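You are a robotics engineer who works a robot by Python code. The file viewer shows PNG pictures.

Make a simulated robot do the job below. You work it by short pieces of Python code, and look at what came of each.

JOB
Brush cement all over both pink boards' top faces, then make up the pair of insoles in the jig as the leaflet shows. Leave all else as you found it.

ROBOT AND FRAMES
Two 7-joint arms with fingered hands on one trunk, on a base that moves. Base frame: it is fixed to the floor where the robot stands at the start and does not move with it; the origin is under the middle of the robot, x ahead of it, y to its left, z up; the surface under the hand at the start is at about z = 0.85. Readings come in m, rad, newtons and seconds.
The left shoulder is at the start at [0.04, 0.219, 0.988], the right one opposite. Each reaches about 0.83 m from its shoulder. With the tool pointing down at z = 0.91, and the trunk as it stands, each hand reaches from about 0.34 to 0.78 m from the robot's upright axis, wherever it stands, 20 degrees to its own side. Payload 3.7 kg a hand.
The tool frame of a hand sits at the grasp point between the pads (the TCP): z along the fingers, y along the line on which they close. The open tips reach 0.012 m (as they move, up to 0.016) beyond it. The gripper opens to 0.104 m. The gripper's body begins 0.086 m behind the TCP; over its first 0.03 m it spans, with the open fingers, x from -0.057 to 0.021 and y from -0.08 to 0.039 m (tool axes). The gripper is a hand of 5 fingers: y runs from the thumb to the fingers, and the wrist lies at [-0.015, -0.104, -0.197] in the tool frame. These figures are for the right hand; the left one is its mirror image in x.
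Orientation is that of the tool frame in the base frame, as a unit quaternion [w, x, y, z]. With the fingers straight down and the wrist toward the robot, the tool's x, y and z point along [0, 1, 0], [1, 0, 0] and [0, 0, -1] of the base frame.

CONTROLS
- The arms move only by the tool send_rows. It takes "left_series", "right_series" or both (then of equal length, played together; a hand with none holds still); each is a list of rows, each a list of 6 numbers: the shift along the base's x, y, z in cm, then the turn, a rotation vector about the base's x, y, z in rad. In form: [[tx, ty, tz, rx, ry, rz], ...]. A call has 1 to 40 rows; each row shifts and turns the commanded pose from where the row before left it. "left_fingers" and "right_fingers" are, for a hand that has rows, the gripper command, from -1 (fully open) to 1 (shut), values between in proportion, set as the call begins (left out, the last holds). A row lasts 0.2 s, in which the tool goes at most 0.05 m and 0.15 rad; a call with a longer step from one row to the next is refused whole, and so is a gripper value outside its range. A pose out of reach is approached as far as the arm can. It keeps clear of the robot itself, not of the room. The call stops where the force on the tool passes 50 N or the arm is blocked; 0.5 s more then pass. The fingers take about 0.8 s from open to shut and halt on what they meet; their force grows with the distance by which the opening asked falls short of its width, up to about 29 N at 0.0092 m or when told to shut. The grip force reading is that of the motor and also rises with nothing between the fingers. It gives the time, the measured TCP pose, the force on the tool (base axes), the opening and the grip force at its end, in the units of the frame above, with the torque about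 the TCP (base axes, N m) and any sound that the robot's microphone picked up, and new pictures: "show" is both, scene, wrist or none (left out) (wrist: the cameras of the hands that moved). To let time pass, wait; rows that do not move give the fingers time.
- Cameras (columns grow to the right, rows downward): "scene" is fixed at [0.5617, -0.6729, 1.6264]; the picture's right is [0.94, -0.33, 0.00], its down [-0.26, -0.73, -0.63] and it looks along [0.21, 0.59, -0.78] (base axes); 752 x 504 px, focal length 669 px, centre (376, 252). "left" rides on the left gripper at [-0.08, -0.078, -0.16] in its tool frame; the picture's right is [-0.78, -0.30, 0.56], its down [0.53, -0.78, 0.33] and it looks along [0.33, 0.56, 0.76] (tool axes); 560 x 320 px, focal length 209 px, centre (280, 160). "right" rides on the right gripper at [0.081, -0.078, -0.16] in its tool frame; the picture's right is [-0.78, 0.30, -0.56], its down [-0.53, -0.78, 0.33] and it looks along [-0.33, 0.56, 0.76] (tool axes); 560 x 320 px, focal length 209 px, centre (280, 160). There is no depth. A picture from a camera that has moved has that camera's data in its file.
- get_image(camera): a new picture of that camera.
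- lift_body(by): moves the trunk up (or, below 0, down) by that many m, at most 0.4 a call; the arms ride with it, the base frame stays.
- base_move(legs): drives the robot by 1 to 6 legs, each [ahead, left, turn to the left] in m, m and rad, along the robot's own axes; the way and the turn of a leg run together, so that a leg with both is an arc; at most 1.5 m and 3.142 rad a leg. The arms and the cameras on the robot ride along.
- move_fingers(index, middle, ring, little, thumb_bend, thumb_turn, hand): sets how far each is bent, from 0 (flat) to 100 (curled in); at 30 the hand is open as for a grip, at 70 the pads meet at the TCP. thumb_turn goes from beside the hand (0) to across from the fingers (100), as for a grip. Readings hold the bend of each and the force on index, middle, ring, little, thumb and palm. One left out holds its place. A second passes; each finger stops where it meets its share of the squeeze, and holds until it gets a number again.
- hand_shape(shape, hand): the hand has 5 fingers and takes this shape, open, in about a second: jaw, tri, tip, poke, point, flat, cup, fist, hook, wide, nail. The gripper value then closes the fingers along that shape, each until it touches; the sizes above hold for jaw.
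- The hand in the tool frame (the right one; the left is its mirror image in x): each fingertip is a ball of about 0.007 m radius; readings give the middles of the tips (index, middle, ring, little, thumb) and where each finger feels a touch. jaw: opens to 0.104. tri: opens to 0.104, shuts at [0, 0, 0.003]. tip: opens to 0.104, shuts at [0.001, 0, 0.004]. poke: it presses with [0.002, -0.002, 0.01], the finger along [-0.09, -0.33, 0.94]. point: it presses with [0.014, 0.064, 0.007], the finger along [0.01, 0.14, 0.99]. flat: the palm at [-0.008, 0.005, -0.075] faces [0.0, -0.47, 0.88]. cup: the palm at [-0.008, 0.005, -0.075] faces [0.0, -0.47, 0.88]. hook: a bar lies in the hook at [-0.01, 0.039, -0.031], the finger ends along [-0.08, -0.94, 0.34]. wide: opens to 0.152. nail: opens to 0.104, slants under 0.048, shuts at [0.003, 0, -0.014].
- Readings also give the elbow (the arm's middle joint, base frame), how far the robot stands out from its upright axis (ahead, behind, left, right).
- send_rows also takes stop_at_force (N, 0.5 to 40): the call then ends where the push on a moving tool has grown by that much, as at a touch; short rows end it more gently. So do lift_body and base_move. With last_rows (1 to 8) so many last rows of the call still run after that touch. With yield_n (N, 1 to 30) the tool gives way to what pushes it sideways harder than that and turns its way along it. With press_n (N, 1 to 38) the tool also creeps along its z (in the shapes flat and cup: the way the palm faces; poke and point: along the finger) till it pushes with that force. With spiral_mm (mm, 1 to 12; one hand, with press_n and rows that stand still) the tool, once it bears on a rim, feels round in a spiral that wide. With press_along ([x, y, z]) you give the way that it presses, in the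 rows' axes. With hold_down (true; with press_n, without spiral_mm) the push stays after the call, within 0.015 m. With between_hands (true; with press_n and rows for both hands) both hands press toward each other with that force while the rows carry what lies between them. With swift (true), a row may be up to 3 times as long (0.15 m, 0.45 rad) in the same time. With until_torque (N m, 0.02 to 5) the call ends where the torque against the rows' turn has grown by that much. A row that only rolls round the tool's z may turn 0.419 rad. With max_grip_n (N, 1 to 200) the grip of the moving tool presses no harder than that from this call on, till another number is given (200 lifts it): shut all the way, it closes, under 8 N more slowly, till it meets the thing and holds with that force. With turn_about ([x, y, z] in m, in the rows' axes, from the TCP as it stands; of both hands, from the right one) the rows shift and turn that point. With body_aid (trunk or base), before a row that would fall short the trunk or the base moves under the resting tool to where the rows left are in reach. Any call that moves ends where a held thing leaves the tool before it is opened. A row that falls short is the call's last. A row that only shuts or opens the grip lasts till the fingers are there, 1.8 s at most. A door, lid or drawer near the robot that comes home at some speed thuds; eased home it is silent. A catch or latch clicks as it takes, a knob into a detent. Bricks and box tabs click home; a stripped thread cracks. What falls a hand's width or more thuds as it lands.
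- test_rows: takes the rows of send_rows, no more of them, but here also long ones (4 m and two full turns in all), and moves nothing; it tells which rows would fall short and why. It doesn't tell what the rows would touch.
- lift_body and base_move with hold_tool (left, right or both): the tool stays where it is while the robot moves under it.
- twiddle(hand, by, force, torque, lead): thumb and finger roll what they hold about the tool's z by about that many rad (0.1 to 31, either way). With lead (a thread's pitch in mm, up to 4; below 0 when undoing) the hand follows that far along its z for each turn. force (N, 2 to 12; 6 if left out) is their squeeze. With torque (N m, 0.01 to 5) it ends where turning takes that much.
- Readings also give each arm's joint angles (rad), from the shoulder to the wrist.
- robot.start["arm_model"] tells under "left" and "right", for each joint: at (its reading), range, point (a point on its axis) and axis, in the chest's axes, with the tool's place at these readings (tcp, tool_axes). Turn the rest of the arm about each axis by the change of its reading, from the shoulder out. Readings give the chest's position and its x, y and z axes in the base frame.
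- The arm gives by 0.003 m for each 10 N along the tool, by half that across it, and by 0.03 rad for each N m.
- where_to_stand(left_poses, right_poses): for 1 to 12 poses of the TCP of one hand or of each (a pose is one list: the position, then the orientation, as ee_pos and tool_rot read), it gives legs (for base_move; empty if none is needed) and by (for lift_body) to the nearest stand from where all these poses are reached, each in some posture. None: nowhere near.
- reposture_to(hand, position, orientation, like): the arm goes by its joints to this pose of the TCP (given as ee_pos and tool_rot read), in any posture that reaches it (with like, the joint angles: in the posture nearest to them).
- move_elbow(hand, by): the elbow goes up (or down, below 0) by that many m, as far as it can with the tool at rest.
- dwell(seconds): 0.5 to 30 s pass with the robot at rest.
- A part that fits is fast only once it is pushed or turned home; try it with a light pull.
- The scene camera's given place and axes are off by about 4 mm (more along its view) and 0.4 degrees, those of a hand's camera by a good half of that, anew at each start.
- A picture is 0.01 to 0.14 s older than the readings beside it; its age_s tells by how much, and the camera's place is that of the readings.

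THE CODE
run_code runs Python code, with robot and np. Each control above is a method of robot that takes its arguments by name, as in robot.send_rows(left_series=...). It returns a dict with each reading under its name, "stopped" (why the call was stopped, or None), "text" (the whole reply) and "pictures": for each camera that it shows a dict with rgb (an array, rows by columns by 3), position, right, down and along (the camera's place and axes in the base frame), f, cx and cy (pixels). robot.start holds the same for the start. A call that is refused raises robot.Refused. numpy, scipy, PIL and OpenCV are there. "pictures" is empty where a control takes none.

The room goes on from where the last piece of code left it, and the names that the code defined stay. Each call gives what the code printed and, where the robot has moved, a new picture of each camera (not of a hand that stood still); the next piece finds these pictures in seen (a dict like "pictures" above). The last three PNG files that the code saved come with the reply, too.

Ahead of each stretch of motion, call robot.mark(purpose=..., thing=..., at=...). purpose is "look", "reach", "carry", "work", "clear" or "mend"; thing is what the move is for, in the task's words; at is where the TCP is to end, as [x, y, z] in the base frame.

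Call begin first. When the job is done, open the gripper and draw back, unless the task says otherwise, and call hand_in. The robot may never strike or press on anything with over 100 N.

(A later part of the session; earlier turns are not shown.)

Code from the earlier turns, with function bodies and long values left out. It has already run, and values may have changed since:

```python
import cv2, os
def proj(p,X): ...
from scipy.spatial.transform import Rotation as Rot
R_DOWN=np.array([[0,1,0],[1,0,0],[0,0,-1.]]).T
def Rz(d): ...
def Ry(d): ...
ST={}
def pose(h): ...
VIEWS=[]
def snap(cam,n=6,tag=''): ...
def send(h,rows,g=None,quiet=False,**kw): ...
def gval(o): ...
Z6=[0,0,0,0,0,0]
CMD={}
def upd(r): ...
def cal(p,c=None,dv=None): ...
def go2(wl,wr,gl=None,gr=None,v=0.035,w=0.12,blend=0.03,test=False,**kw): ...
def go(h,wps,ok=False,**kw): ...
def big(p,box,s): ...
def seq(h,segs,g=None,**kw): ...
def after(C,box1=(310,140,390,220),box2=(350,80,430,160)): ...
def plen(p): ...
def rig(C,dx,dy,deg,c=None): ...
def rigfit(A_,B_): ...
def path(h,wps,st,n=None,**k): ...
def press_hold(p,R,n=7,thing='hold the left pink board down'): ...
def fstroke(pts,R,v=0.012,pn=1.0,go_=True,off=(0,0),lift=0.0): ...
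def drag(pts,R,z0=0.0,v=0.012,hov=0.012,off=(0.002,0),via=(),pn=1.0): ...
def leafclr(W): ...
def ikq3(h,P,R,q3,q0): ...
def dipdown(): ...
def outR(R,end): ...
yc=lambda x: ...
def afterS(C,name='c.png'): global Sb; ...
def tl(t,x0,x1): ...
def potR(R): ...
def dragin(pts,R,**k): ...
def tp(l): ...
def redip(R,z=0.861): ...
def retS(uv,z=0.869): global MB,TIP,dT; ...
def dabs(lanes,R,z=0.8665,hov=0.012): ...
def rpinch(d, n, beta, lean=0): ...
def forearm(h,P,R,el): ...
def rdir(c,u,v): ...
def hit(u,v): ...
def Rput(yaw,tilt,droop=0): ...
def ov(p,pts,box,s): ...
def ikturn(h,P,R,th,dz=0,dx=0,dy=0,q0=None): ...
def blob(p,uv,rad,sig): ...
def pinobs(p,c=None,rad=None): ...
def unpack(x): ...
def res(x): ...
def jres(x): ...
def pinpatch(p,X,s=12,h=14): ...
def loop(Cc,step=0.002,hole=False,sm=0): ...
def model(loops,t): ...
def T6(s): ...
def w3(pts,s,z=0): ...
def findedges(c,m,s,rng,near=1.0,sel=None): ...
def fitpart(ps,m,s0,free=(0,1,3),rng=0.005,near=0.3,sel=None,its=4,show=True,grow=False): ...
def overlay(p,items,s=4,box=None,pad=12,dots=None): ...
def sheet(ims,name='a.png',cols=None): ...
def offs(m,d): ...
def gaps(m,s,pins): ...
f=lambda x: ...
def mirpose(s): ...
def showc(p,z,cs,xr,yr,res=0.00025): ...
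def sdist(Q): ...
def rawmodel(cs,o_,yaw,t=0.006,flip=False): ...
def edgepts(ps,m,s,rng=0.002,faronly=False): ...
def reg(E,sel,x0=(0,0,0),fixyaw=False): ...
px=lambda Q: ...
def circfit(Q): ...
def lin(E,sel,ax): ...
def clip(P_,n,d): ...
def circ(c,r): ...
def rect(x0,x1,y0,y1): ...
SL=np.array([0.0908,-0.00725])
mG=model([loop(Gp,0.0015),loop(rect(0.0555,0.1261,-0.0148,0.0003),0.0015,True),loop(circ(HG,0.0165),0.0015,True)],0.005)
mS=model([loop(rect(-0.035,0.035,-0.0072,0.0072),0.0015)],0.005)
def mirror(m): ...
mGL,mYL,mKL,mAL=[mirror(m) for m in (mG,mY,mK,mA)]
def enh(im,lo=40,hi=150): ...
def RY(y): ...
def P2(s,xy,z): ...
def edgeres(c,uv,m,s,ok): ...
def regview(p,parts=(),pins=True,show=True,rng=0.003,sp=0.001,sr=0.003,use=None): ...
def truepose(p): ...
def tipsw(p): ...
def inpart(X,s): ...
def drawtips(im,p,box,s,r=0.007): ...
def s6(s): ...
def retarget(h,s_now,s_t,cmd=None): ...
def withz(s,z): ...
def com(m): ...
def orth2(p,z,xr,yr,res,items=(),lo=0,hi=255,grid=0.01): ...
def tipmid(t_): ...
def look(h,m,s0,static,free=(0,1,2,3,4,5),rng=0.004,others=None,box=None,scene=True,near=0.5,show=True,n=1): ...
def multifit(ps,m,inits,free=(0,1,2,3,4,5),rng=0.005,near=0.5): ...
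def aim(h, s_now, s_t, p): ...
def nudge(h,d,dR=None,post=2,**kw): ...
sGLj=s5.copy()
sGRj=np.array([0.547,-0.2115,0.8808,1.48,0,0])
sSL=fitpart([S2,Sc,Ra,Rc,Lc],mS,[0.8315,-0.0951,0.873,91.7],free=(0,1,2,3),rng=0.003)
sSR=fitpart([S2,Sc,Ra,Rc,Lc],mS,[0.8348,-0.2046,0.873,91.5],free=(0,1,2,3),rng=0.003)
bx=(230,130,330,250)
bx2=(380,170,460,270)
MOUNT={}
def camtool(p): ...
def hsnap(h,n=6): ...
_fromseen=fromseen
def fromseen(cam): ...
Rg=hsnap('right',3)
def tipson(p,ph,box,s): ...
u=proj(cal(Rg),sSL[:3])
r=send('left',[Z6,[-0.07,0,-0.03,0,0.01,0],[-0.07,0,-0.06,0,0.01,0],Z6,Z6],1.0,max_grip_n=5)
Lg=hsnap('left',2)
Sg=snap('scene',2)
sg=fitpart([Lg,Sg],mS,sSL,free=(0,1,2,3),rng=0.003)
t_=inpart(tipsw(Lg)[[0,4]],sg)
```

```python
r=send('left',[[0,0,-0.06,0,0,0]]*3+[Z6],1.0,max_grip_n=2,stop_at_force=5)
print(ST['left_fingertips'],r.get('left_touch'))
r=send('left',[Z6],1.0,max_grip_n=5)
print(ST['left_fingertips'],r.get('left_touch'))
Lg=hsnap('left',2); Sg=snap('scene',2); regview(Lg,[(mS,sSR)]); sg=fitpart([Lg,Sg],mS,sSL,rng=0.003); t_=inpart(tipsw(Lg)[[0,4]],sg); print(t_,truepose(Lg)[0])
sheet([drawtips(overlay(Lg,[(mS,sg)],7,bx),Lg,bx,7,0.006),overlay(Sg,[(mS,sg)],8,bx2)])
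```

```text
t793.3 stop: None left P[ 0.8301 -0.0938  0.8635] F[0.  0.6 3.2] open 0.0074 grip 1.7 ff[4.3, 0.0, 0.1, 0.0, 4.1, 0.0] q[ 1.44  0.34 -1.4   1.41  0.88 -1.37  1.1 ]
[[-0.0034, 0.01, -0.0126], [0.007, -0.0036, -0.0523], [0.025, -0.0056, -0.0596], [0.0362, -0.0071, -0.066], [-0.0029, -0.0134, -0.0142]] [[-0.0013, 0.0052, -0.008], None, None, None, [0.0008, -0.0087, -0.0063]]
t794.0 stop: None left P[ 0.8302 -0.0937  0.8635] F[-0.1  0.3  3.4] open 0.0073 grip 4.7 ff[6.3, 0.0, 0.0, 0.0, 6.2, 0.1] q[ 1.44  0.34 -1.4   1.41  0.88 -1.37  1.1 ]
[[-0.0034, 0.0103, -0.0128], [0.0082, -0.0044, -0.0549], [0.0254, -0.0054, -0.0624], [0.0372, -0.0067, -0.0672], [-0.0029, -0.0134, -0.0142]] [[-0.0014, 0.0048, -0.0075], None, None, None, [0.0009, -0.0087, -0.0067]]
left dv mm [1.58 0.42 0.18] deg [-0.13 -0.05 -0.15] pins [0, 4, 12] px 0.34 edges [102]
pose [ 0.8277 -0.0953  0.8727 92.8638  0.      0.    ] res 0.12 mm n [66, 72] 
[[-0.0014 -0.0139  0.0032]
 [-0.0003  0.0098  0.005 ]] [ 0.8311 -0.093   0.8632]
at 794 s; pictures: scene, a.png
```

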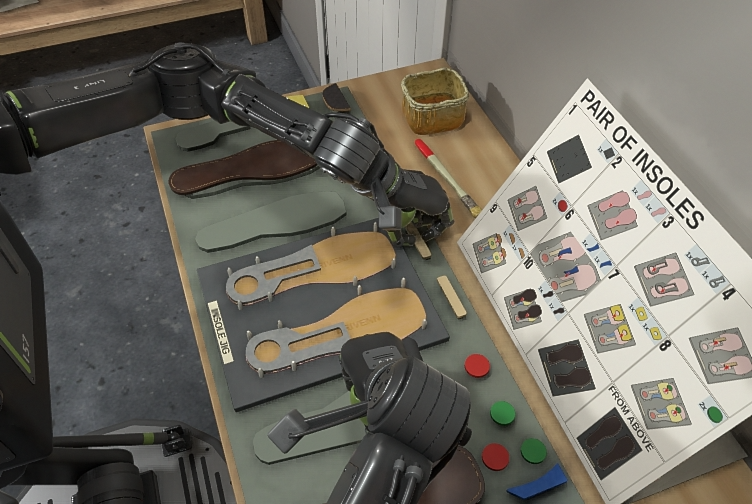

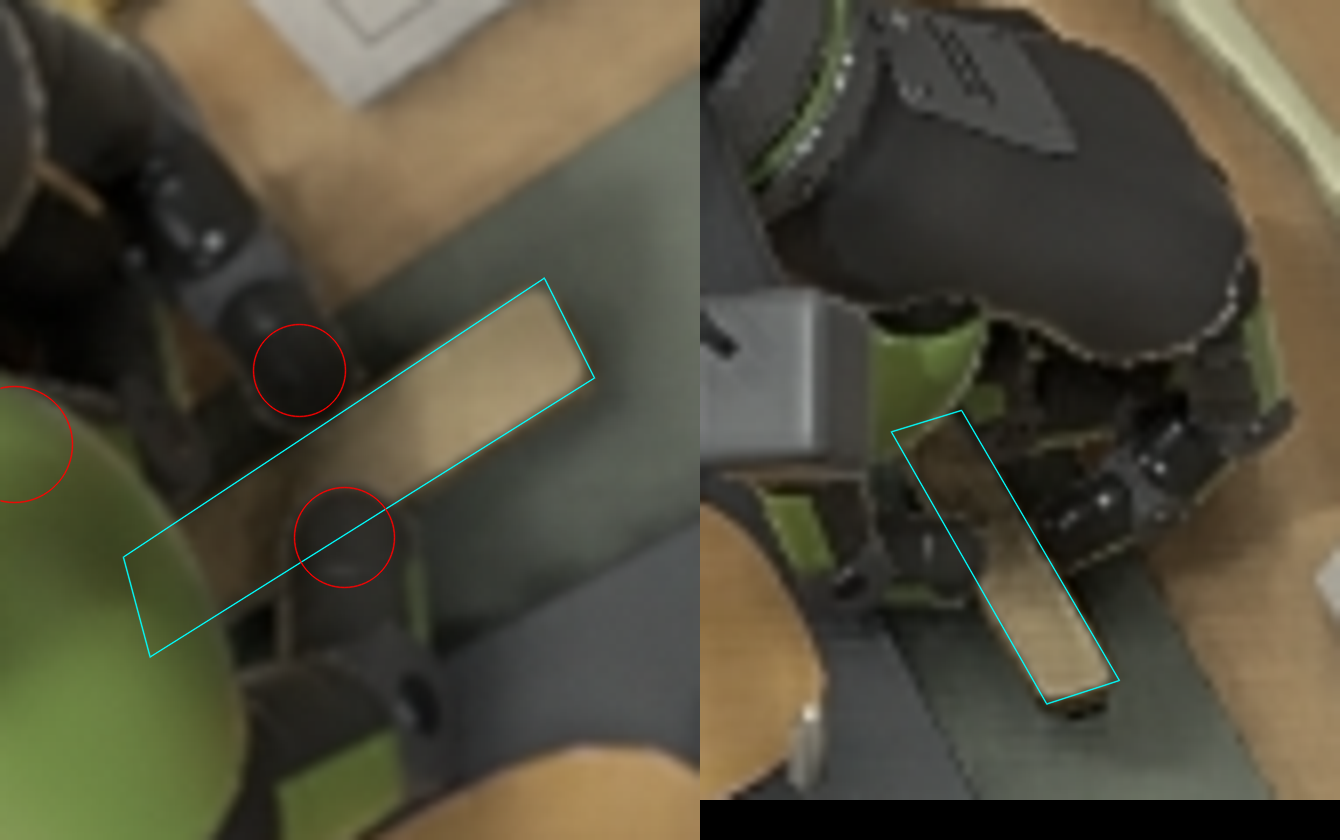

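```python
def slotpose(sG,left): 
    q=P2(sG,SL*([1,-1] if left else [1,1]),sG[2]); return np.array([q[0],q[1],sG[2],sG[3],0,0])
TSL=slotpose(sGLj,True); print(TSL)
Pn,Rn=truepose(Lg); Pn=Pn+[0,0,-0.0005]
Pt,Rt=retarget('left',sg,withz(TSL,0.8905),cmd=(Pn,Rn)); print(Pt,Rot.from_matrix(Rt@R_DOWN.T).as_euler('ZYX',degrees=True))
CMD['left']=(Pn+[-0.0008,0,-0.0005],Rn)
robot.mark(purpose='carry',thing='wooden shank into the left slot',at=[float(x) for x in Pt])
Pc,Rl_=CMD['left']
r=seq('left',[([(Pc+[0,0,0.012],Rl_)],dict(v=0.005,ease=False)),([(Pc+[-0.005,0,0.045],Rl_),(Pt+[0.03,0,0.03],Rz(10)@Rt),(Pt+[0,0,0.012],Rt)],dict(v=0.03,w=0.12,blend=0.02)),([(Pt,Rt)],dict(v=0.004))])
print(ST['left_fingertips'],r.get('left_touch'))
STAT=[(mG,sGRj),(mGL,sGLj)]
s5=look('left',mS,withz(TSL,0.8905),STAT,others='right',box=(230,140,350,250),rng=0.003,n=2); print(TSL); print(inpart(tipsw(look.ps[0])[[0,4]],s5))
```

```text
[ 0.6341 -0.0936  0.8808  0.8255  0.      0.    ]
[ 0.6363 -0.097   0.8806] [-90.6054   1.1089  -0.429 ]
t799.0 stop: None left P[ 0.6347 -0.0969  0.879 ] F[0.3 0.6 1.2] open 0.0066 grip 5.1 ff[4.7, 0.0, 0.1, 0.1, 4.9, 0.0] q[ 1.31  0.66 -1.22  1.86  1.69 -1.25 -0.44]
[[-0.0034, 0.0103, -0.0128], [0.0085, -0.0037, -0.0563], [0.0254, -0.0049, -0.0624], [0.0369, -0.0061, -0.068], [-0.0029, -0.0134, -0.0142]] [[0.001, 0.0049, -0.007], None, None, None, [0.0006, -0.0094, -0.0067]]
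left dv mm [-0.04 -1.18 -0.78] deg [-0.03 -0.07 -0.01] pins [0, 1, 2, 3, 6, 7, 10, 11, 14, 15] px 0.19 edges [306, 254]
right dv mm [-0.47  0.23 -0.42] deg [-0.13 -0.04  0.12] pins [0, 2, 3, 4, 7, 10, 11, 14, 15] px 0.33 edges [395, 244]
pose [  0.634   -0.0923   0.8925  -2.2964  -1.7574 -13.0008] res 0.47 mm n [54, 12, 44] 
[ 0.6341 -0.0936  0.8808  0.8255  0.      0.    ]
[[-0.0011 -0.0162 -0.005 ]
 [-0.0013  0.0064  0.0023]]
at 799 s; pictures: scene, left, a.png
```

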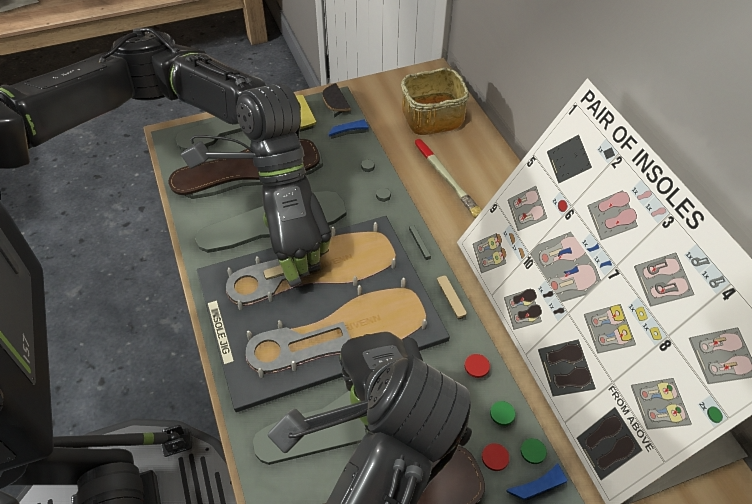

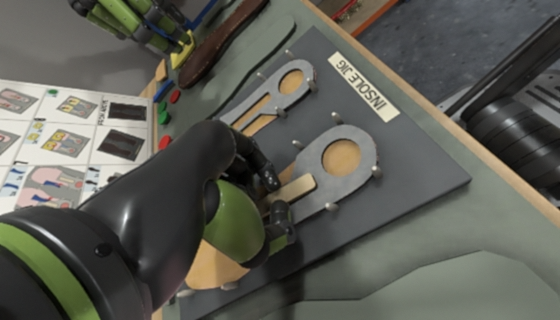

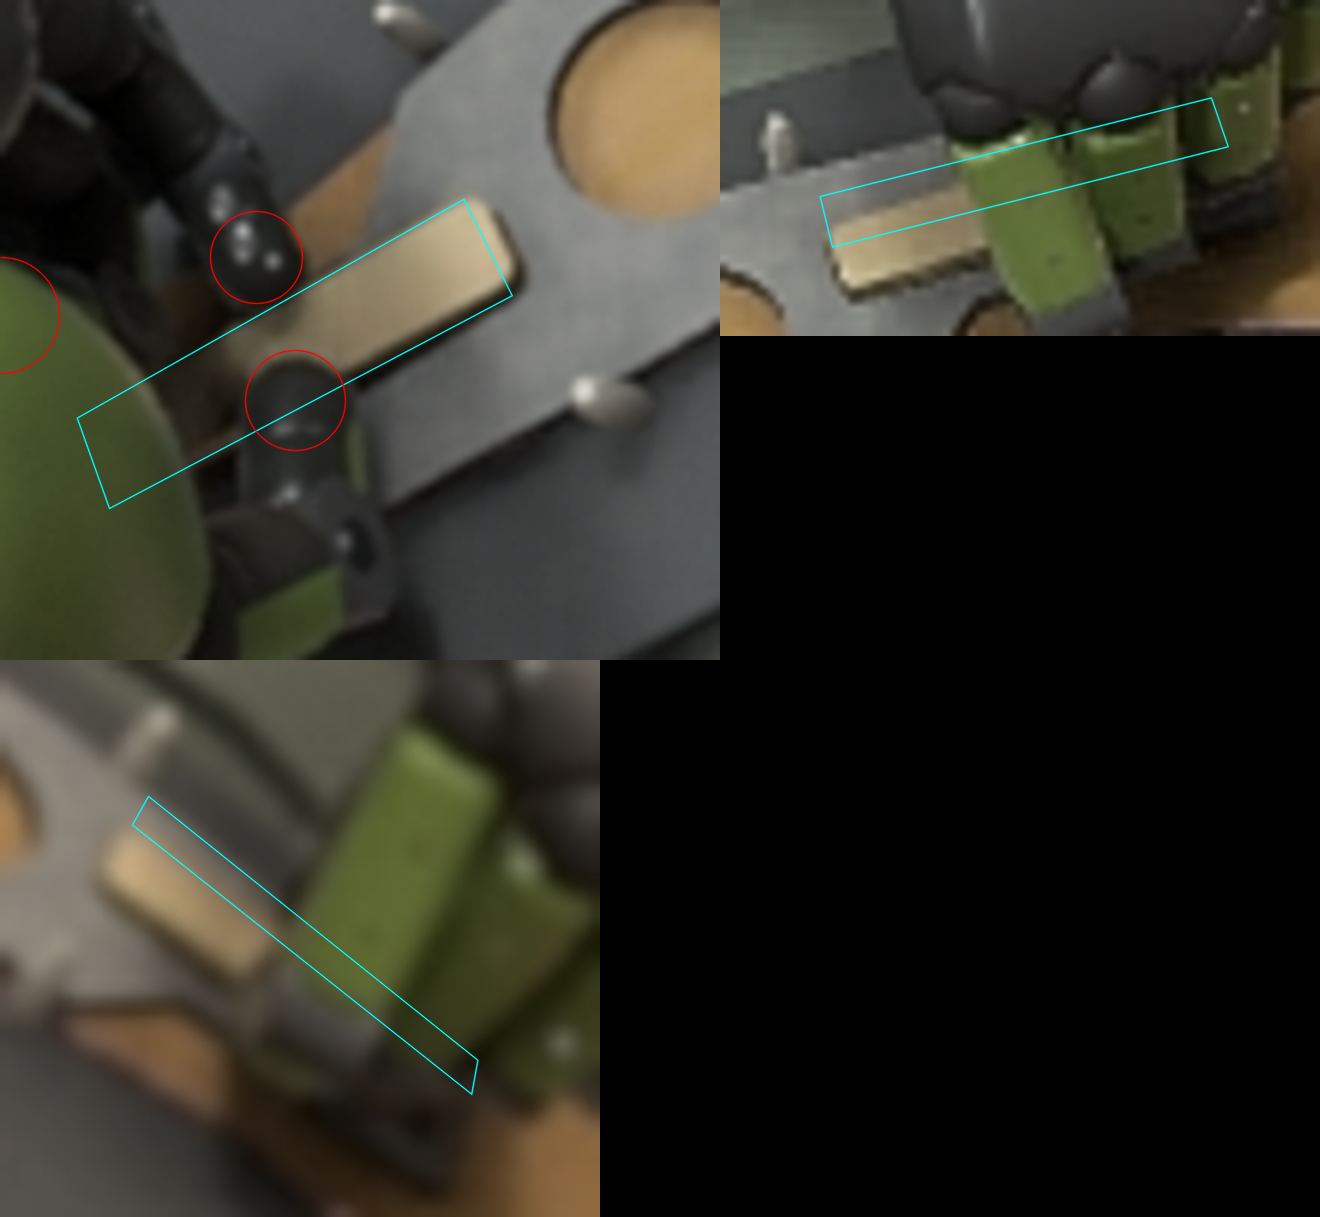

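```python
ps=look.ps
inits=[[0.633,y_,z_,0.8,p_,0] for z_ in (0.885,0.887,0.889) for y_ in (-0.094,-0.097) for p_ in (0,-4)]
s5=multifit(ps,mS,inits,free=(0,1,2,3,4),rng=0.003); ph=ps[0]; print(inpart(tipsw(ph)[[0,4]],s5),truepose(ph)[0]); print(TSL)
mSlot=model([loop(rect(-0.0353,0.0353,-0.00755,0.00755),0.0015,True)],0.005)
bx=(230,140,350,250); sheet([overlay(ph,[(mS,s5),(mGL,sGLj)],6,bx)]+[overlay(p_,[(mS,s5),(mSlot,TSL)],600) for p_ in ps[1:]],cols=2)
```

```text
score 125 [ 0.6339 -0.0954  0.8876 -1.517  -3.6598  0.    ]
[[-0.001  -0.0138  0.0038]
 [-0.0009  0.0098  0.0057]] [ 0.6357 -0.0986  0.8788]
[ 0.6341 -0.0936  0.8808  0.8255  0.      0.    ]
at 799 s; pictures: a.png
```

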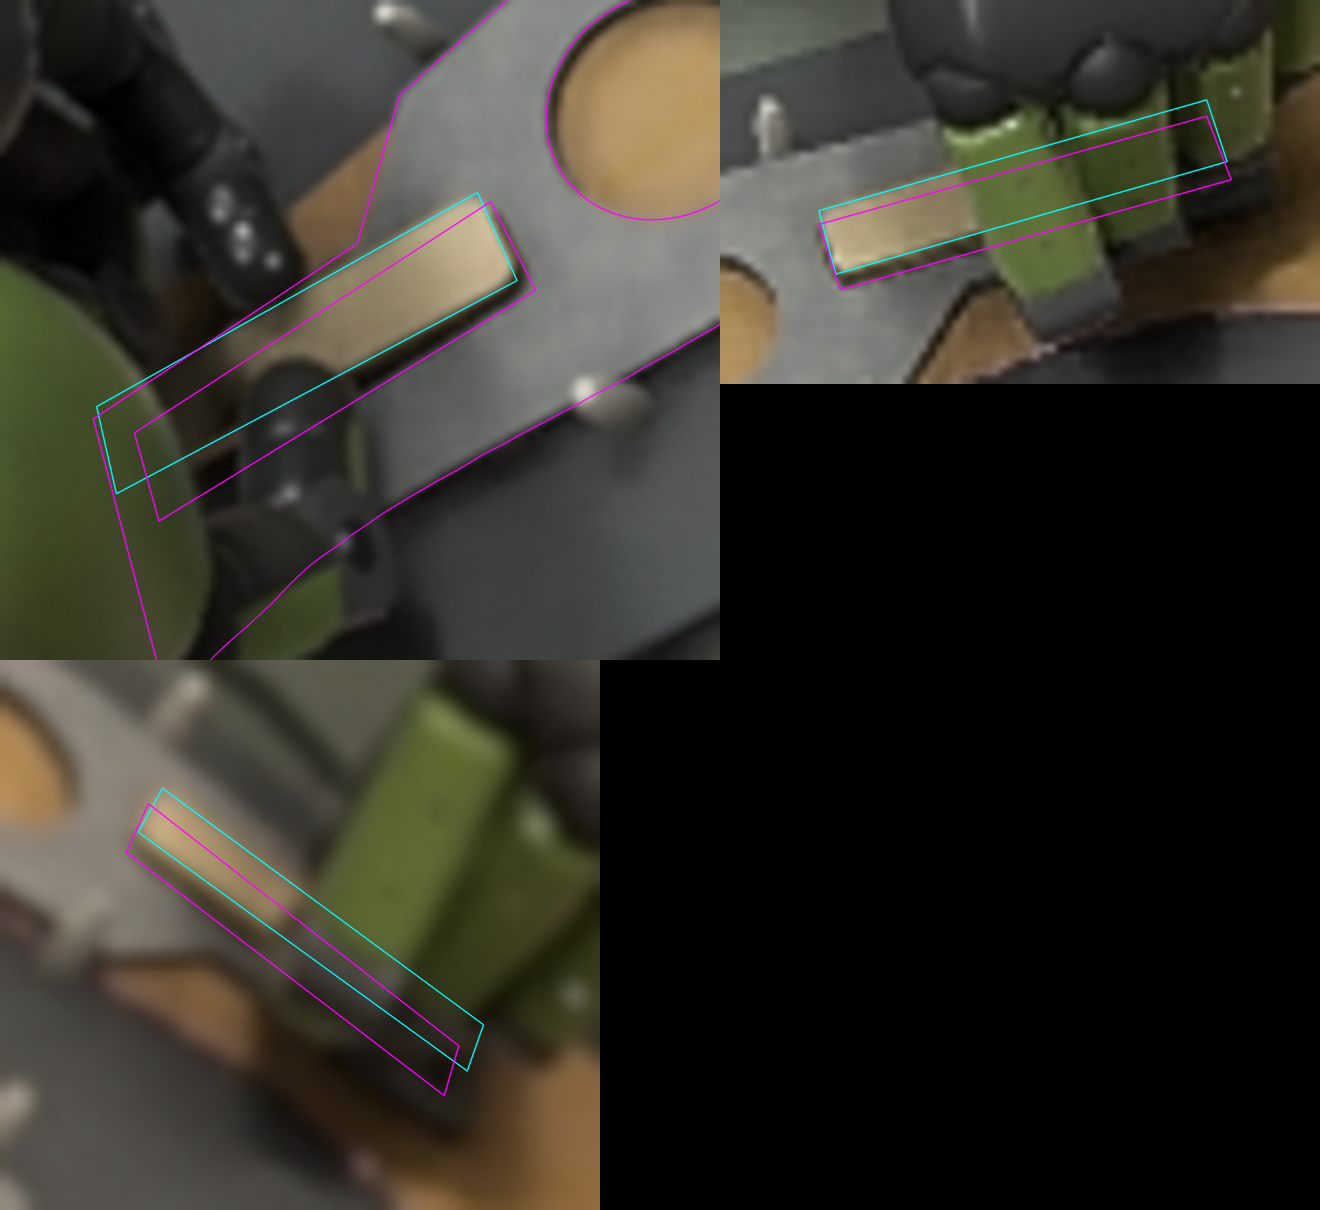

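```python
a=withz(TSL,0.8878); a[4]=-3.7; b=withz(TSL,0.8853); b[4]=-3.2; c_=withz(TSL,0.8833); c_[4]=-0.8
wps=[retarget('left',s5,x) for x in (a,b,c_)]
r=go('left',wps[:1],v=0.002,w=0.02,post=1,quiet=True)
r=go('left',wps[1:],v=0.0012,w=0.02,blend=0.0005,post=1,stop_at_force=2.0)
print(ST['left_fingertips'],r.get('left_touch'))
def look2(h,m,inits,static,free,others=None,box=None,rng=0.003,n=2,extra=()):
    ph=hsnap(h,n); regview(ph,static); ps=[ph,snap('scene',n)]
    if others:
        po=hsnap(others,n); regview(po,static); ps.append(po)
    s=multifit(ps,m,inits,free=free,rng=rng); look.ps=ps
    bx=box; sc=720/(bx[2]-bx[0])
    sheet([overlay(ph,[(m,s)]+list(extra),sc,bx)]+[overlay(p_,[(m,s)]+list(extra),600) for p_ in ps[1:]],cols=2)
    print('tips',np.round(inpart(tipsw(ph)[[0,4]],s),4).tolist(),'tcp',truepose(ph)[0]); return s
inits=[[0.634,-0.0936,z_,0.8,p_,0] for z_ in (0.883,0.885) for p_ in (0,-3)]
s5=look2('left',mS,inits,STAT,(0,1,2,3,4),'right',(230,140,350,250),extra=[(mSlot,TSL)]); print(TSL)
```

```text
t801.7 stop: None left P[ 0.6365 -0.0949  0.8755] F[ 0.3 -0.4 -0.1] open 0.0062 grip 5.3 ff[5.9, 0.0, 0.0, 0.0, 6.0, 0.0] q[ 1.3   0.66 -1.21  1.84  1.71 -1.26 -0.42]
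[[-0.0034, 0.0103, -0.0128], [0.0082, -0.0026, -0.0573], [0.0255, -0.0052, -0.0645], [0.0375, -0.0064, -0.0697], [-0.0038, -0.015, -0.0136]] [[0.0008, 0.0051, -0.0066], None, None, None, [0.0017, -0.0089, -0.0063]]
left dv mm [ 0.33 -1.2  -0.56] deg [-0.08 -0.01 -0.01] pins [1, 2, 3, 6, 7, 8, 9, 10, 11, 14, 15] px 0.32 edges [323, 283]
right dv mm [-0.37  0.29 -0.48] deg [-0.13  0.02  0.13] pins [2, 3, 4, 7, 10, 11, 14, 15] px 0.25 edges [397, 233]
score 148 [ 0.6348 -0.0928  0.8842  1.6645 -2.5894  0.    ]
tips [[-0.0012, -0.0143, 0.0034], [-0.0014, 0.011, 0.0048]] tcp [ 0.6363 -0.0964  0.8748]
[ 0.6341 -0.0936  0.8808  0.8255  0.      0.    ]
at 802 s; pictures: scene, left, a.png
```

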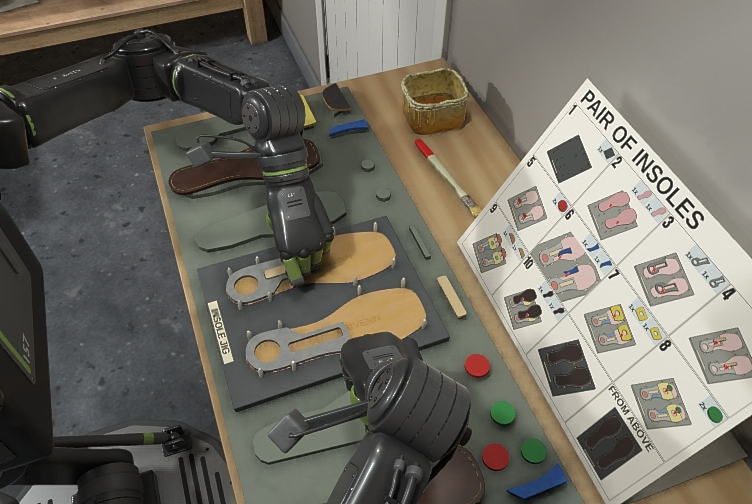

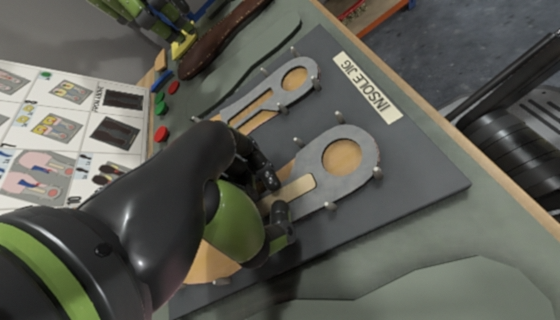

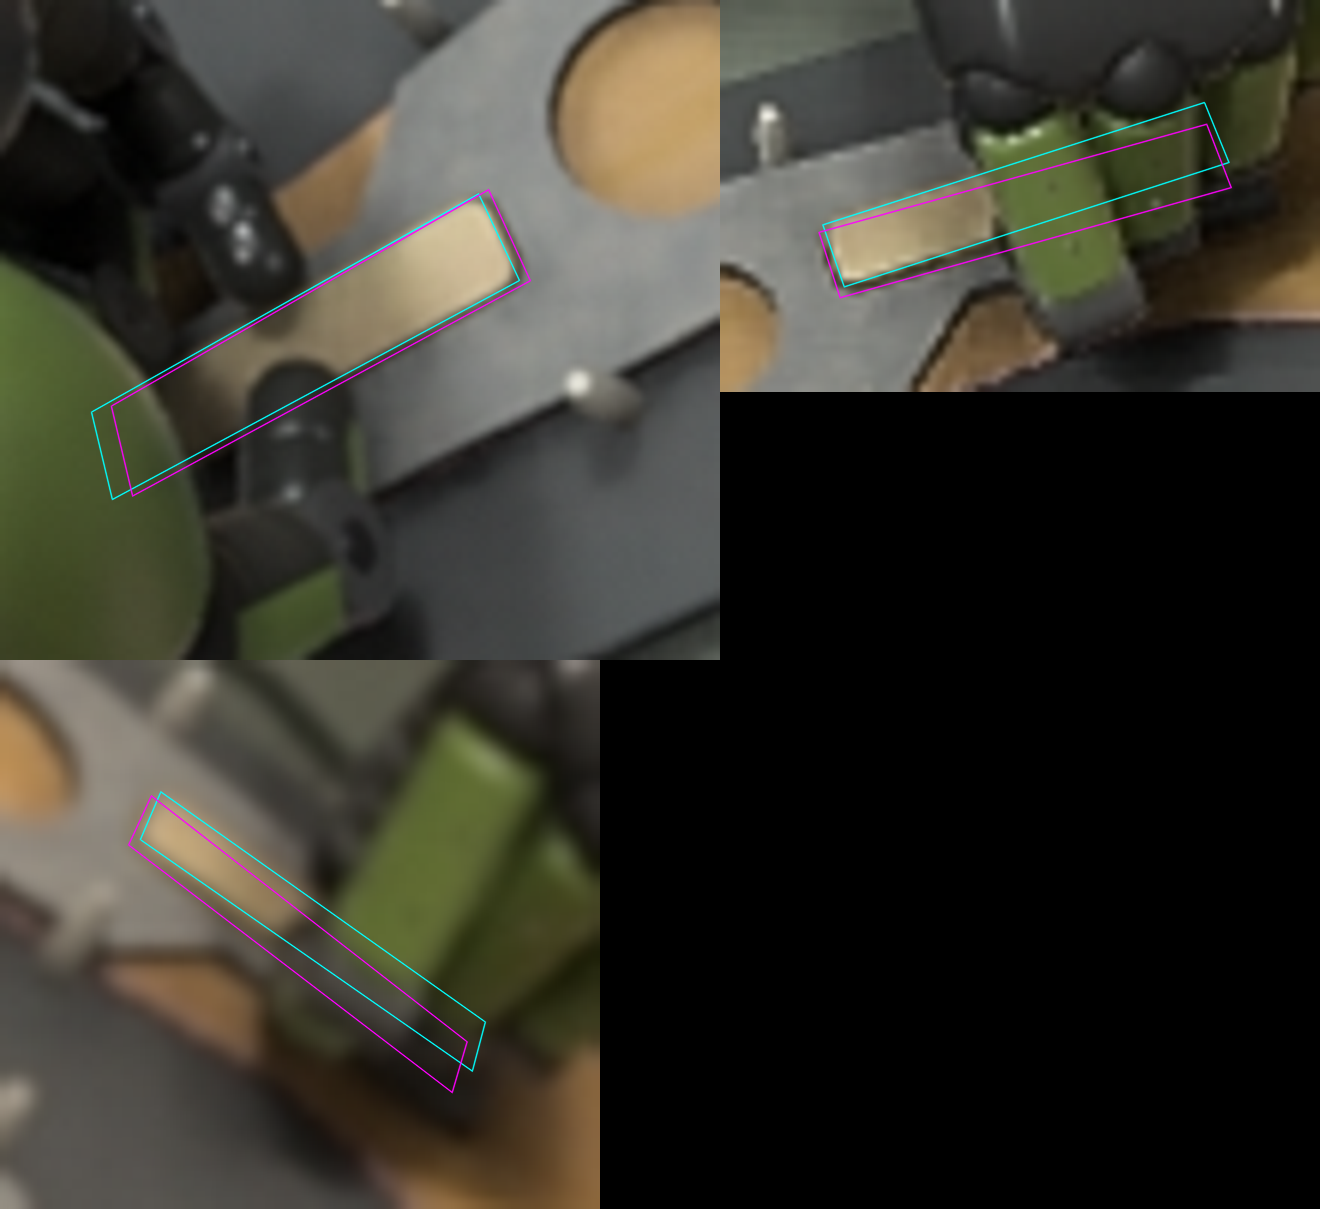

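```python
r=nudge('left',[-0.0011,-0.0007,-0.0003],Rz(-0.7)@Ry(0.5))
print(r.get('left_touch'))
s5=look2('left',mS,inits,STAT,(0,1,2,3,4),'right',(230,140,350,250),extra=[(mSlot,TSL)]); print(TSL)
s_=fitpart(look.ps,mGL,sGLj,near=0.5,rng=0.002)
```

```text
asked [-1.1 -0.7 -0.3] got [-1.9 -0.7  0.5] F [-0.9, 0.1, -0.2] ff [6.0, 0.0, 0.0, 0.1, 6.1, 0.0] None
[[0.0007, 0.0049, -0.0064], None, None, None, [0.001, -0.0092, -0.006]]
left dv mm [ 1.3  -0.68 -0.65] deg [ 0.01 -0.14  0.07] pins [1, 2, 3, 6, 7, 9, 10, 11, 14, 15] px 0.19 edges [311, 271]
right dv mm [-0.29  0.28 -0.45] deg [-0.13  0.05  0.13] pins [2, 3, 4, 7, 10, 11, 14, 15] px 0.22 edges [395, 242]
score 148 [ 0.6339 -0.0933  0.8842  0.7575 -1.5021  0.    ]
tips [[-0.0012, -0.0142, 0.0036], [-0.0017, 0.011, 0.0051]] tcp [ 0.6352 -0.0969  0.875 ]
[ 0.6341 -0.0936  0.8808  0.8255  0.      0.    ]
pose [ 0.5435 -0.1023  0.8808  1.026   0.      0.    ] res 0.24 mm n [270, 222, 243]
at 803 s; pictures: scene, a.png
```

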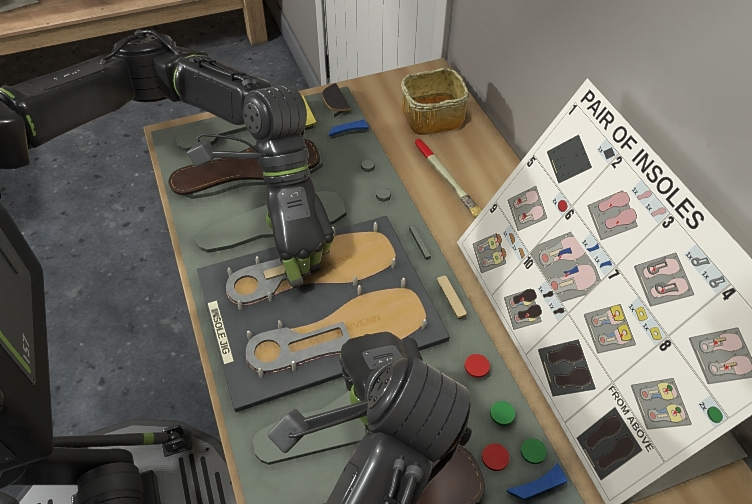

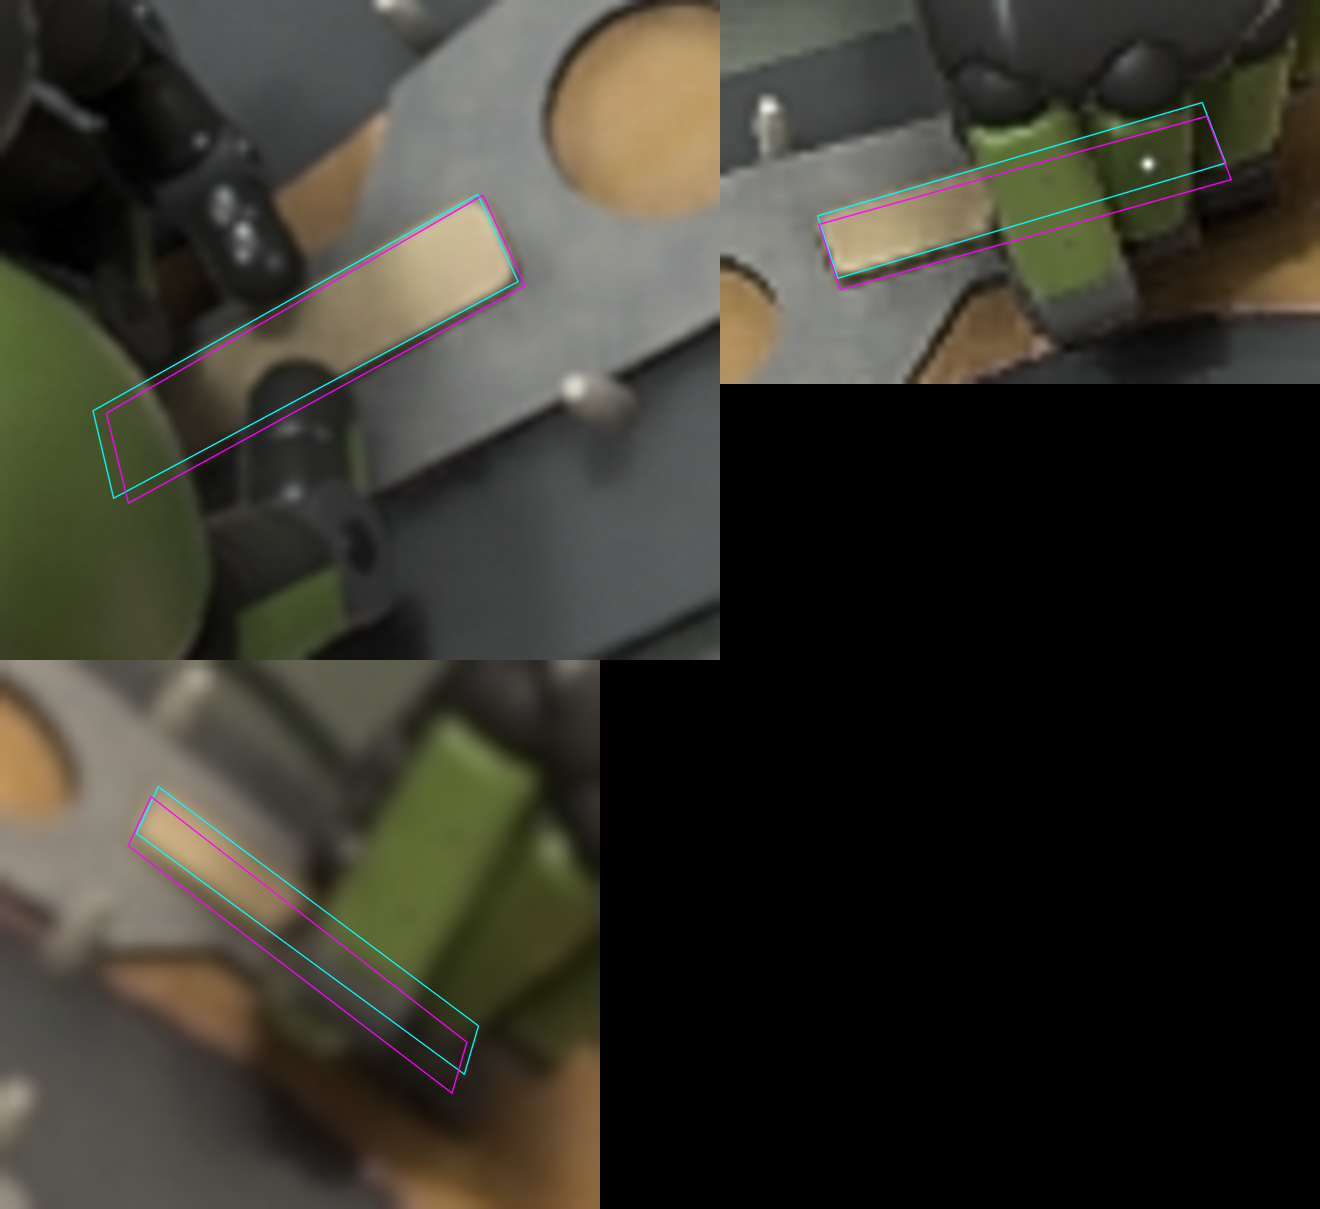

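```python
r=nudge('left',[0,-0.0001,-0.0014],Ry(0.8),post=1,stop_at_force=1.8)
print(r.get('left_touch'))
robot.mark(purpose='clear',thing='wooden shank in the left slot',at=[0.635,-0.097,0.905])
r=send('left',[Z6,[0,0,0.05,0,0,0]],gval(0.02),max_grip_n=200)
P_,R_=pose('left'); CMD['left']=None
r=go('left',[(P_+[0,0,0.03],RY(-88.3))],v=0.012)
inits=[[0.634,-0.0936,z_,0.8,p_,0] for z_ in (0.881,0.883) for p_ in (0,-3)]
s5=look2('left',mS,inits,STAT,(0,1,2,3,4),'right',(240,130,380,260),extra=[(mSlot,TSL)]); print(TSL)
```

```text
asked [ 0.  -0.1 -1.4] got [ 0.2 -0.3 -1.2] F [-0.1, -0.9, -0.4] ff [6.0, 0.1, 0.0, 0.0, 6.0, 0.0] None
[[0.0012, 0.005, -0.0064], None, None, None, [0.0008, -0.0088, -0.0063]]
t804.9 stop: None left P[ 0.6348 -0.0958  0.8748] F[-0.4  0.3 -0.5] open 0.0202 grip 0.1 ff[0.1, 0.0, 0.1, 0.1, 0.0, 0.0] q[ 1.3   0.65 -1.21  1.82  1.73 -1.27 -0.43]
t806.0 stop: None left P[ 0.6355 -0.0963  0.9042] F[-0.5  0.3  0.6] open 0.0201 grip 0.0 ff[0.0, 0.1, 0.1, 0.0, 0.0, 0.0] q[ 1.35  0.68 -1.19  1.89  1.72 -1.25 -0.39]
left dv mm [ 0.42 -0.68 -1.23] deg [-0.07 -0.06  0.05] pins [0, 1, 2, 3, 6, 7, 10, 11, 14, 15] px 0.18 edges [310, 286]
right dv mm [-0.51  0.53 -0.58] deg [-0.15 -0.02  0.11] pins [0, 1, 2, 3, 6, 7, 10, 11, 14, 15] px 0.26 edges [395, 303]
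score 159 [ 0.6338 -0.0933  0.8804 -0.0089  0.2773  0.    ]
tips [[-0.002, -0.02, 0.0367], [-0.0027, 0.0138, 0.038]] tcp [ 0.6345 -0.0971  0.9038]
[ 0.6341 -0.0936  0.8808  0.8255  0.      0.    ]
at 806 s; pictures: scene, left, a.png
```

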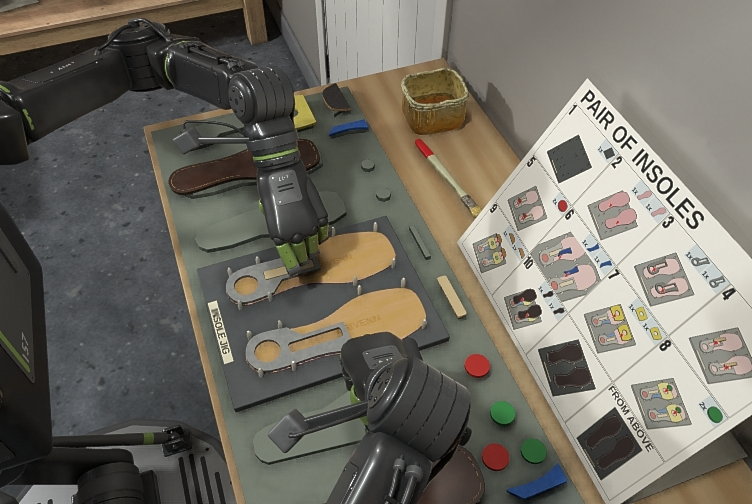

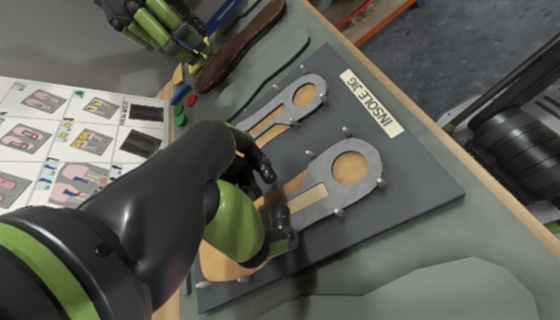

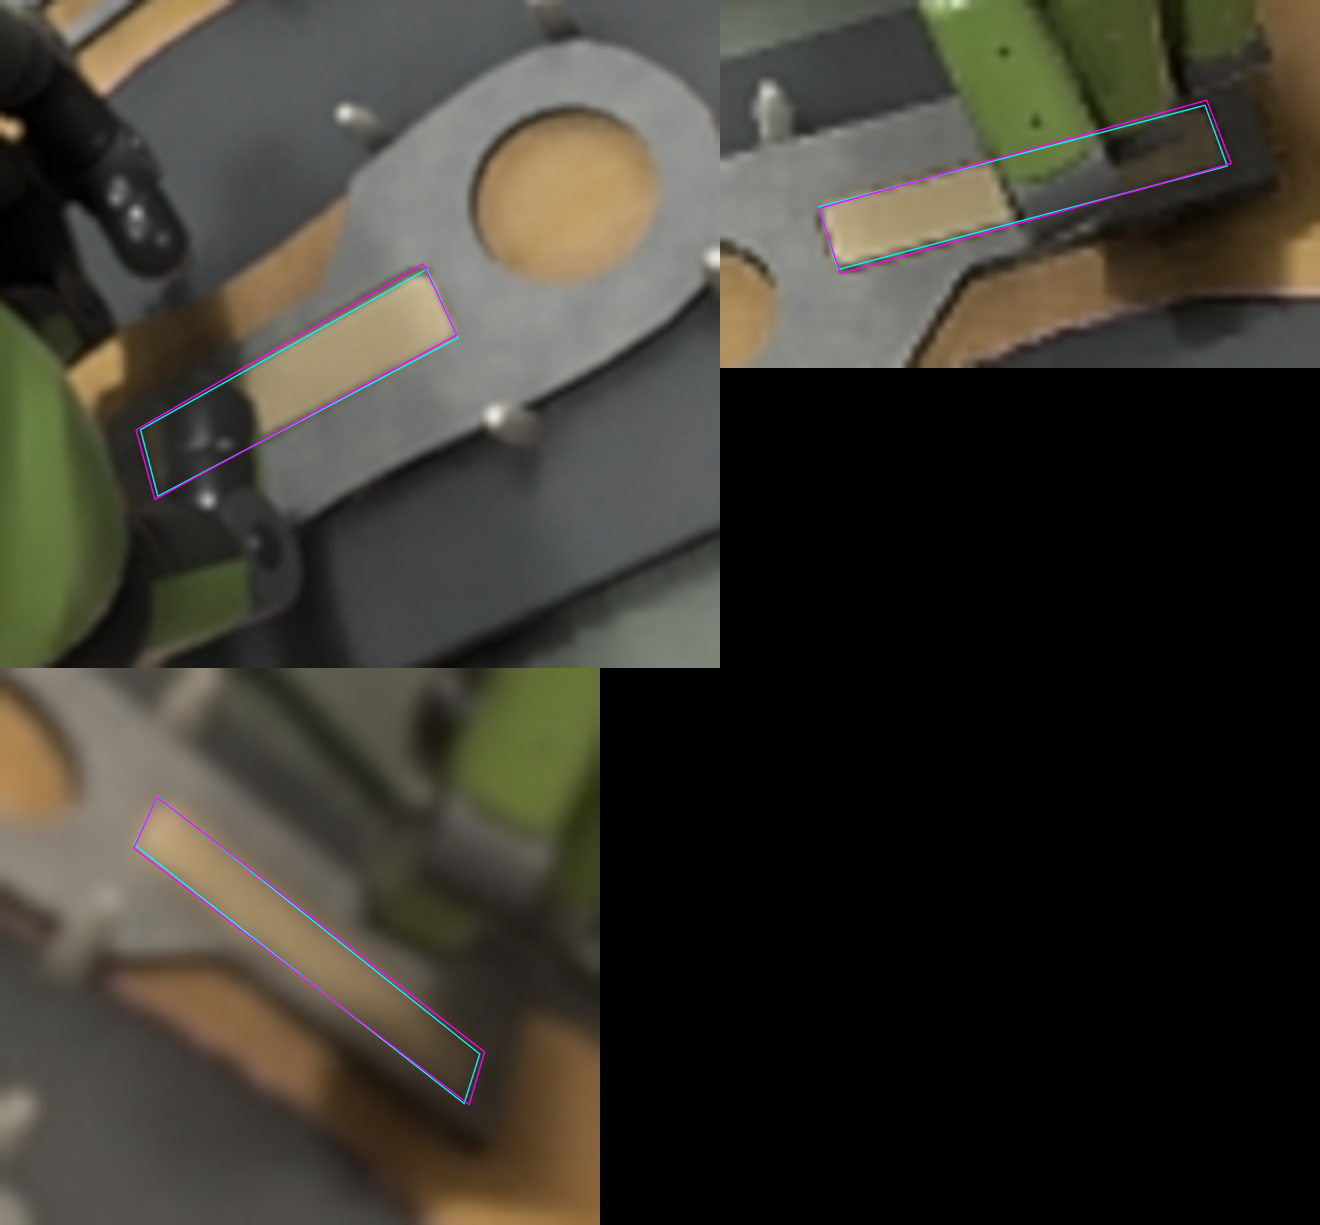

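```python
sSLj=withz(TSL,0.8806)
Rr_=Rz(sSR[3]-90)@Ry(4)@R_DOWN; NOFF=np.array([0.002,-0.002,-0.0095])
tg=sSR[:3]-Rr_@NOFF; print(tg)
robot.mark(purpose='reach',thing='wooden shank for the right insole',at=[float(x) for x in tg])
r=upd(robot.hand_shape(shape='nail',hand='right'))
CMD['right']=CMD.get('right')
r=go2([((0.63,-0.07,0.925),RY(-88.3)),((0.615,0.04,0.94),RY(-88.3))],[((0.76,-0.28,0.935),RY(40)),(tg+[-0.008,-0.005,0.035],Rz(3)@Rr_),(tg+[0,0,0.018],Rr_)],gr=gval(0.025),v=0.03,w=0.13,blend=0.015)
r=go('right',[(tg+[0,0,0.009],Rr_)],v=0.004,post=1)
print(ST['right_fingertips'])
Rg=hsnap('right',2); regview(Rg,[(mS,sSR)]); Pn,Rn=truepose(Rg); print(Rn.T@(sSR[:3]-Pn),inpart(tipsw(Rg)[[0,4]],sSR))
bx=(230,130,340,250); sheet([drawtips(overlay(Rg,[(mS,sSR)],7,bx),Rg,bx,7,0.006)])
```

```text
[ 0.8362 -0.2066  0.8631]
t810.9 stop: None
left P[0.6161 0.039  0.9391] F[0.6 1.1 0.2] open 0.0201 grip 0.1 ff[0.0, 0.0, 0.0, 0.0, 0.0, 0.0] q[ 1.33  1.04 -1.05  1.94  1.97 -1.4  -0.65]
right P[ 0.8328 -0.2056  0.8823] F[ 0.4  0.5 -0.4] open 0.0250 grip 0.1 ff[0.0, 0.0, 0.1, 0.1, 0.0, 0.0] q[ 1.52  0.38 -1.45  1.37  1.03 -1.33  1.  ]
t812.2 stop: None right P[ 0.8342 -0.2053  0.8731] F[ 0.2  0.5 -0.1] open 0.0250 grip 0.2 ff[0.1, 0.1, 0.0, 0.0, 0.0, 0.0] q[ 1.51  0.38 -1.45  1.37  1.02 -1.32  1.01]
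[[0.0017, 0.02, -0.0138], [-0.009, -0.0037, -0.0469], [-0.0248, -0.0076, -0.0561], [-0.0365, -0.0072, -0.0609], [0.0019, -0.0208, -0.0153]]
right dv mm [-0.47 -0.04 -0.44] deg [-0.05 -0.04  0.04] pins [0, 4, 12] px 0.13 edges [67]
[0.0001 0.0009 0.0001] [[ 0.0017 -0.02    0.0126]
 [ 0.0016  0.0206  0.0169]]
at 812 s; pictures: scene, right, left, a.png
```

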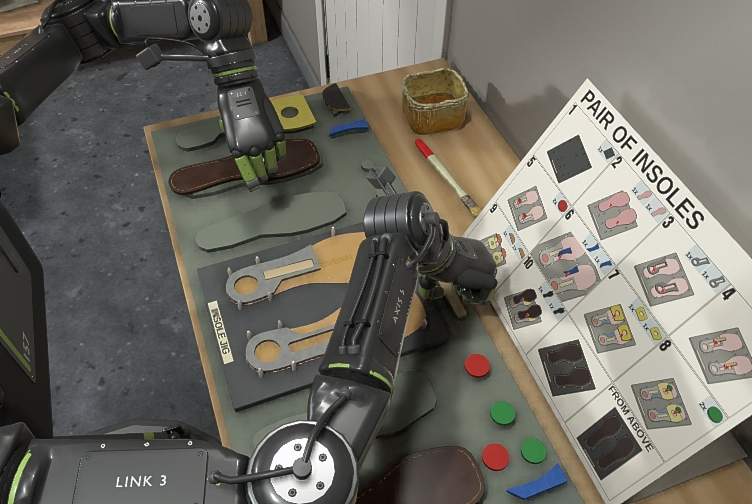

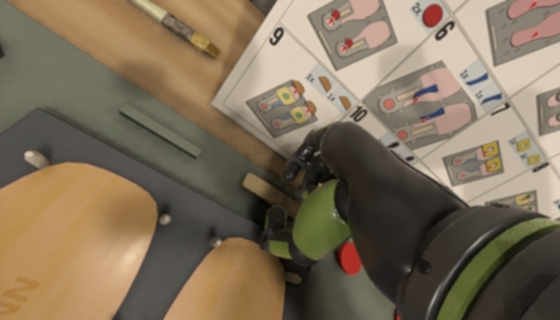

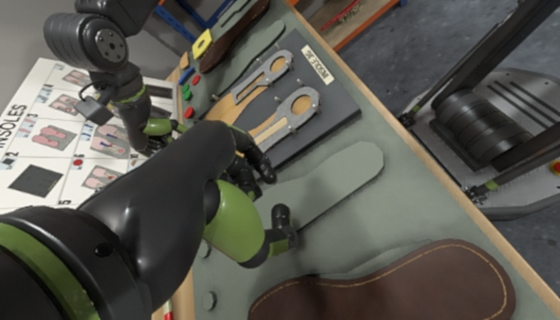

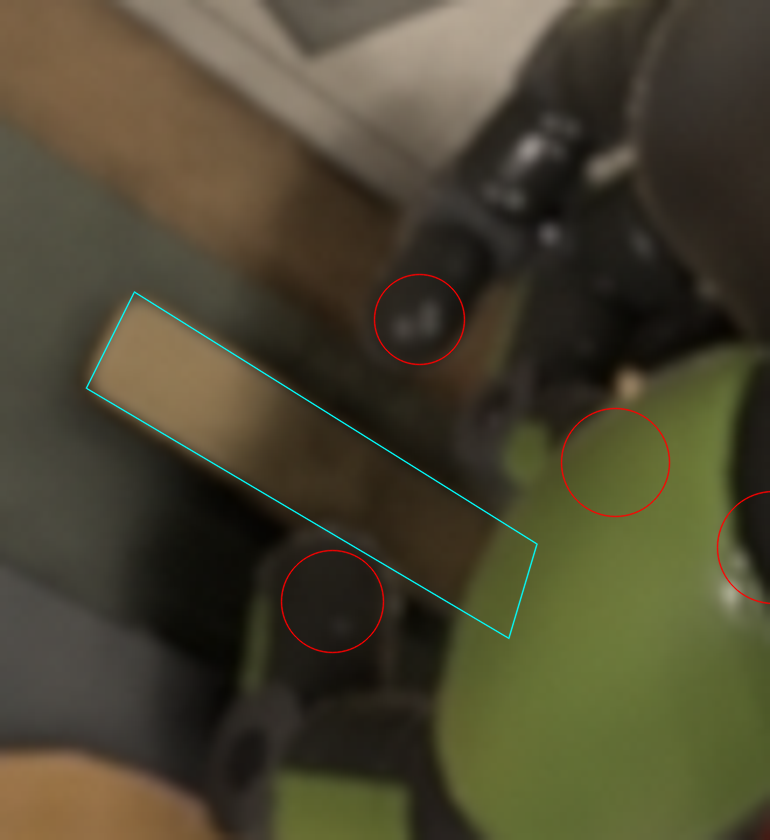

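```python
def toolmove(p,X,want):
    Pn,Rn=truepose(p); return Rn@(Rn.T@(np.array(X)-Pn)-np.array(want))
d=toolmove(Rg,sSR[:3],[0.0015,-0.001,-0.0095]); Pc,Rr_=CMD['right']; print(d)
r=go('right',[(Pc+d*[1,1,0.4],Rr_),(Pc+d,Rr_)],v=0.003,blend=0.001,post=1,stop_at_force=2.0); print(r.get('right_touch'))
r=send('right',[Z6]*3,1.0,max_grip_n=5)
print(ST['right_fingertips'],r.get('right_touch'))
Rg=hsnap('right',2); regview(Rg,[]); sg=fitpart([Rg],mS,sSR,rng=0.004); Pn,Rn=truepose(Rg); print(Pn,Rn.T@(sg[:3]-Pn),inpart(tipsw(Rg)[[0,4]],sg))
sheet([drawtips(overlay(Rg,[(mS,sg)],7,bx),Rg,bx,7,0.006)])
```

```text
[ 0.0012 -0.0013 -0.0097]
t813.6 stop: None right P[ 0.8369 -0.2047  0.8635] F[ 0.1 -0.5 -0.5] open 0.0250 grip 0.1 ff[0.0, 0.1, 0.1, 0.0, 0.0, 0.2] q[ 1.49  0.37 -1.46  1.36  1.   -1.3   1.01]
None
t815.5 stop: None right P[ 0.8369 -0.2049  0.864 ] F[-0.4  0.8  0.5] open 0.0070 grip 4.9 ff[5.5, 0.0, 0.1, 0.1, 5.3, 0.1] q[ 1.49  0.37 -1.46  1.36  1.   -1.3   1.01]
[[0.0043, 0.0101, -0.0123], [-0.0088, -0.0031, -0.0541], [-0.0247, -0.0071, -0.0615], [-0.0362, -0.0075, -0.066], [0.003, -0.0134, -0.0134]] [[0.0003, 0.0041, -0.0077], None, None, None, [-0.0015, -0.0094, -0.0076]]
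right dv mm [-0.89  0.21 -0.33] deg [-0.01 -0.02  0.03] pins [4, 12] px 0.06 edges []
pose [ 0.8337 -0.2041  0.8727 92.3036  0.      0.    ] res 0.08 mm n [48] 
[ 0.8355 -0.2054  0.8639] [ 0.0014 -0.0023 -0.0087] [[ 0.0029 -0.0126  0.0027]
 [ 0.0017  0.0108  0.0054]]
at 816 s; pictures: scene, right, a.png
```

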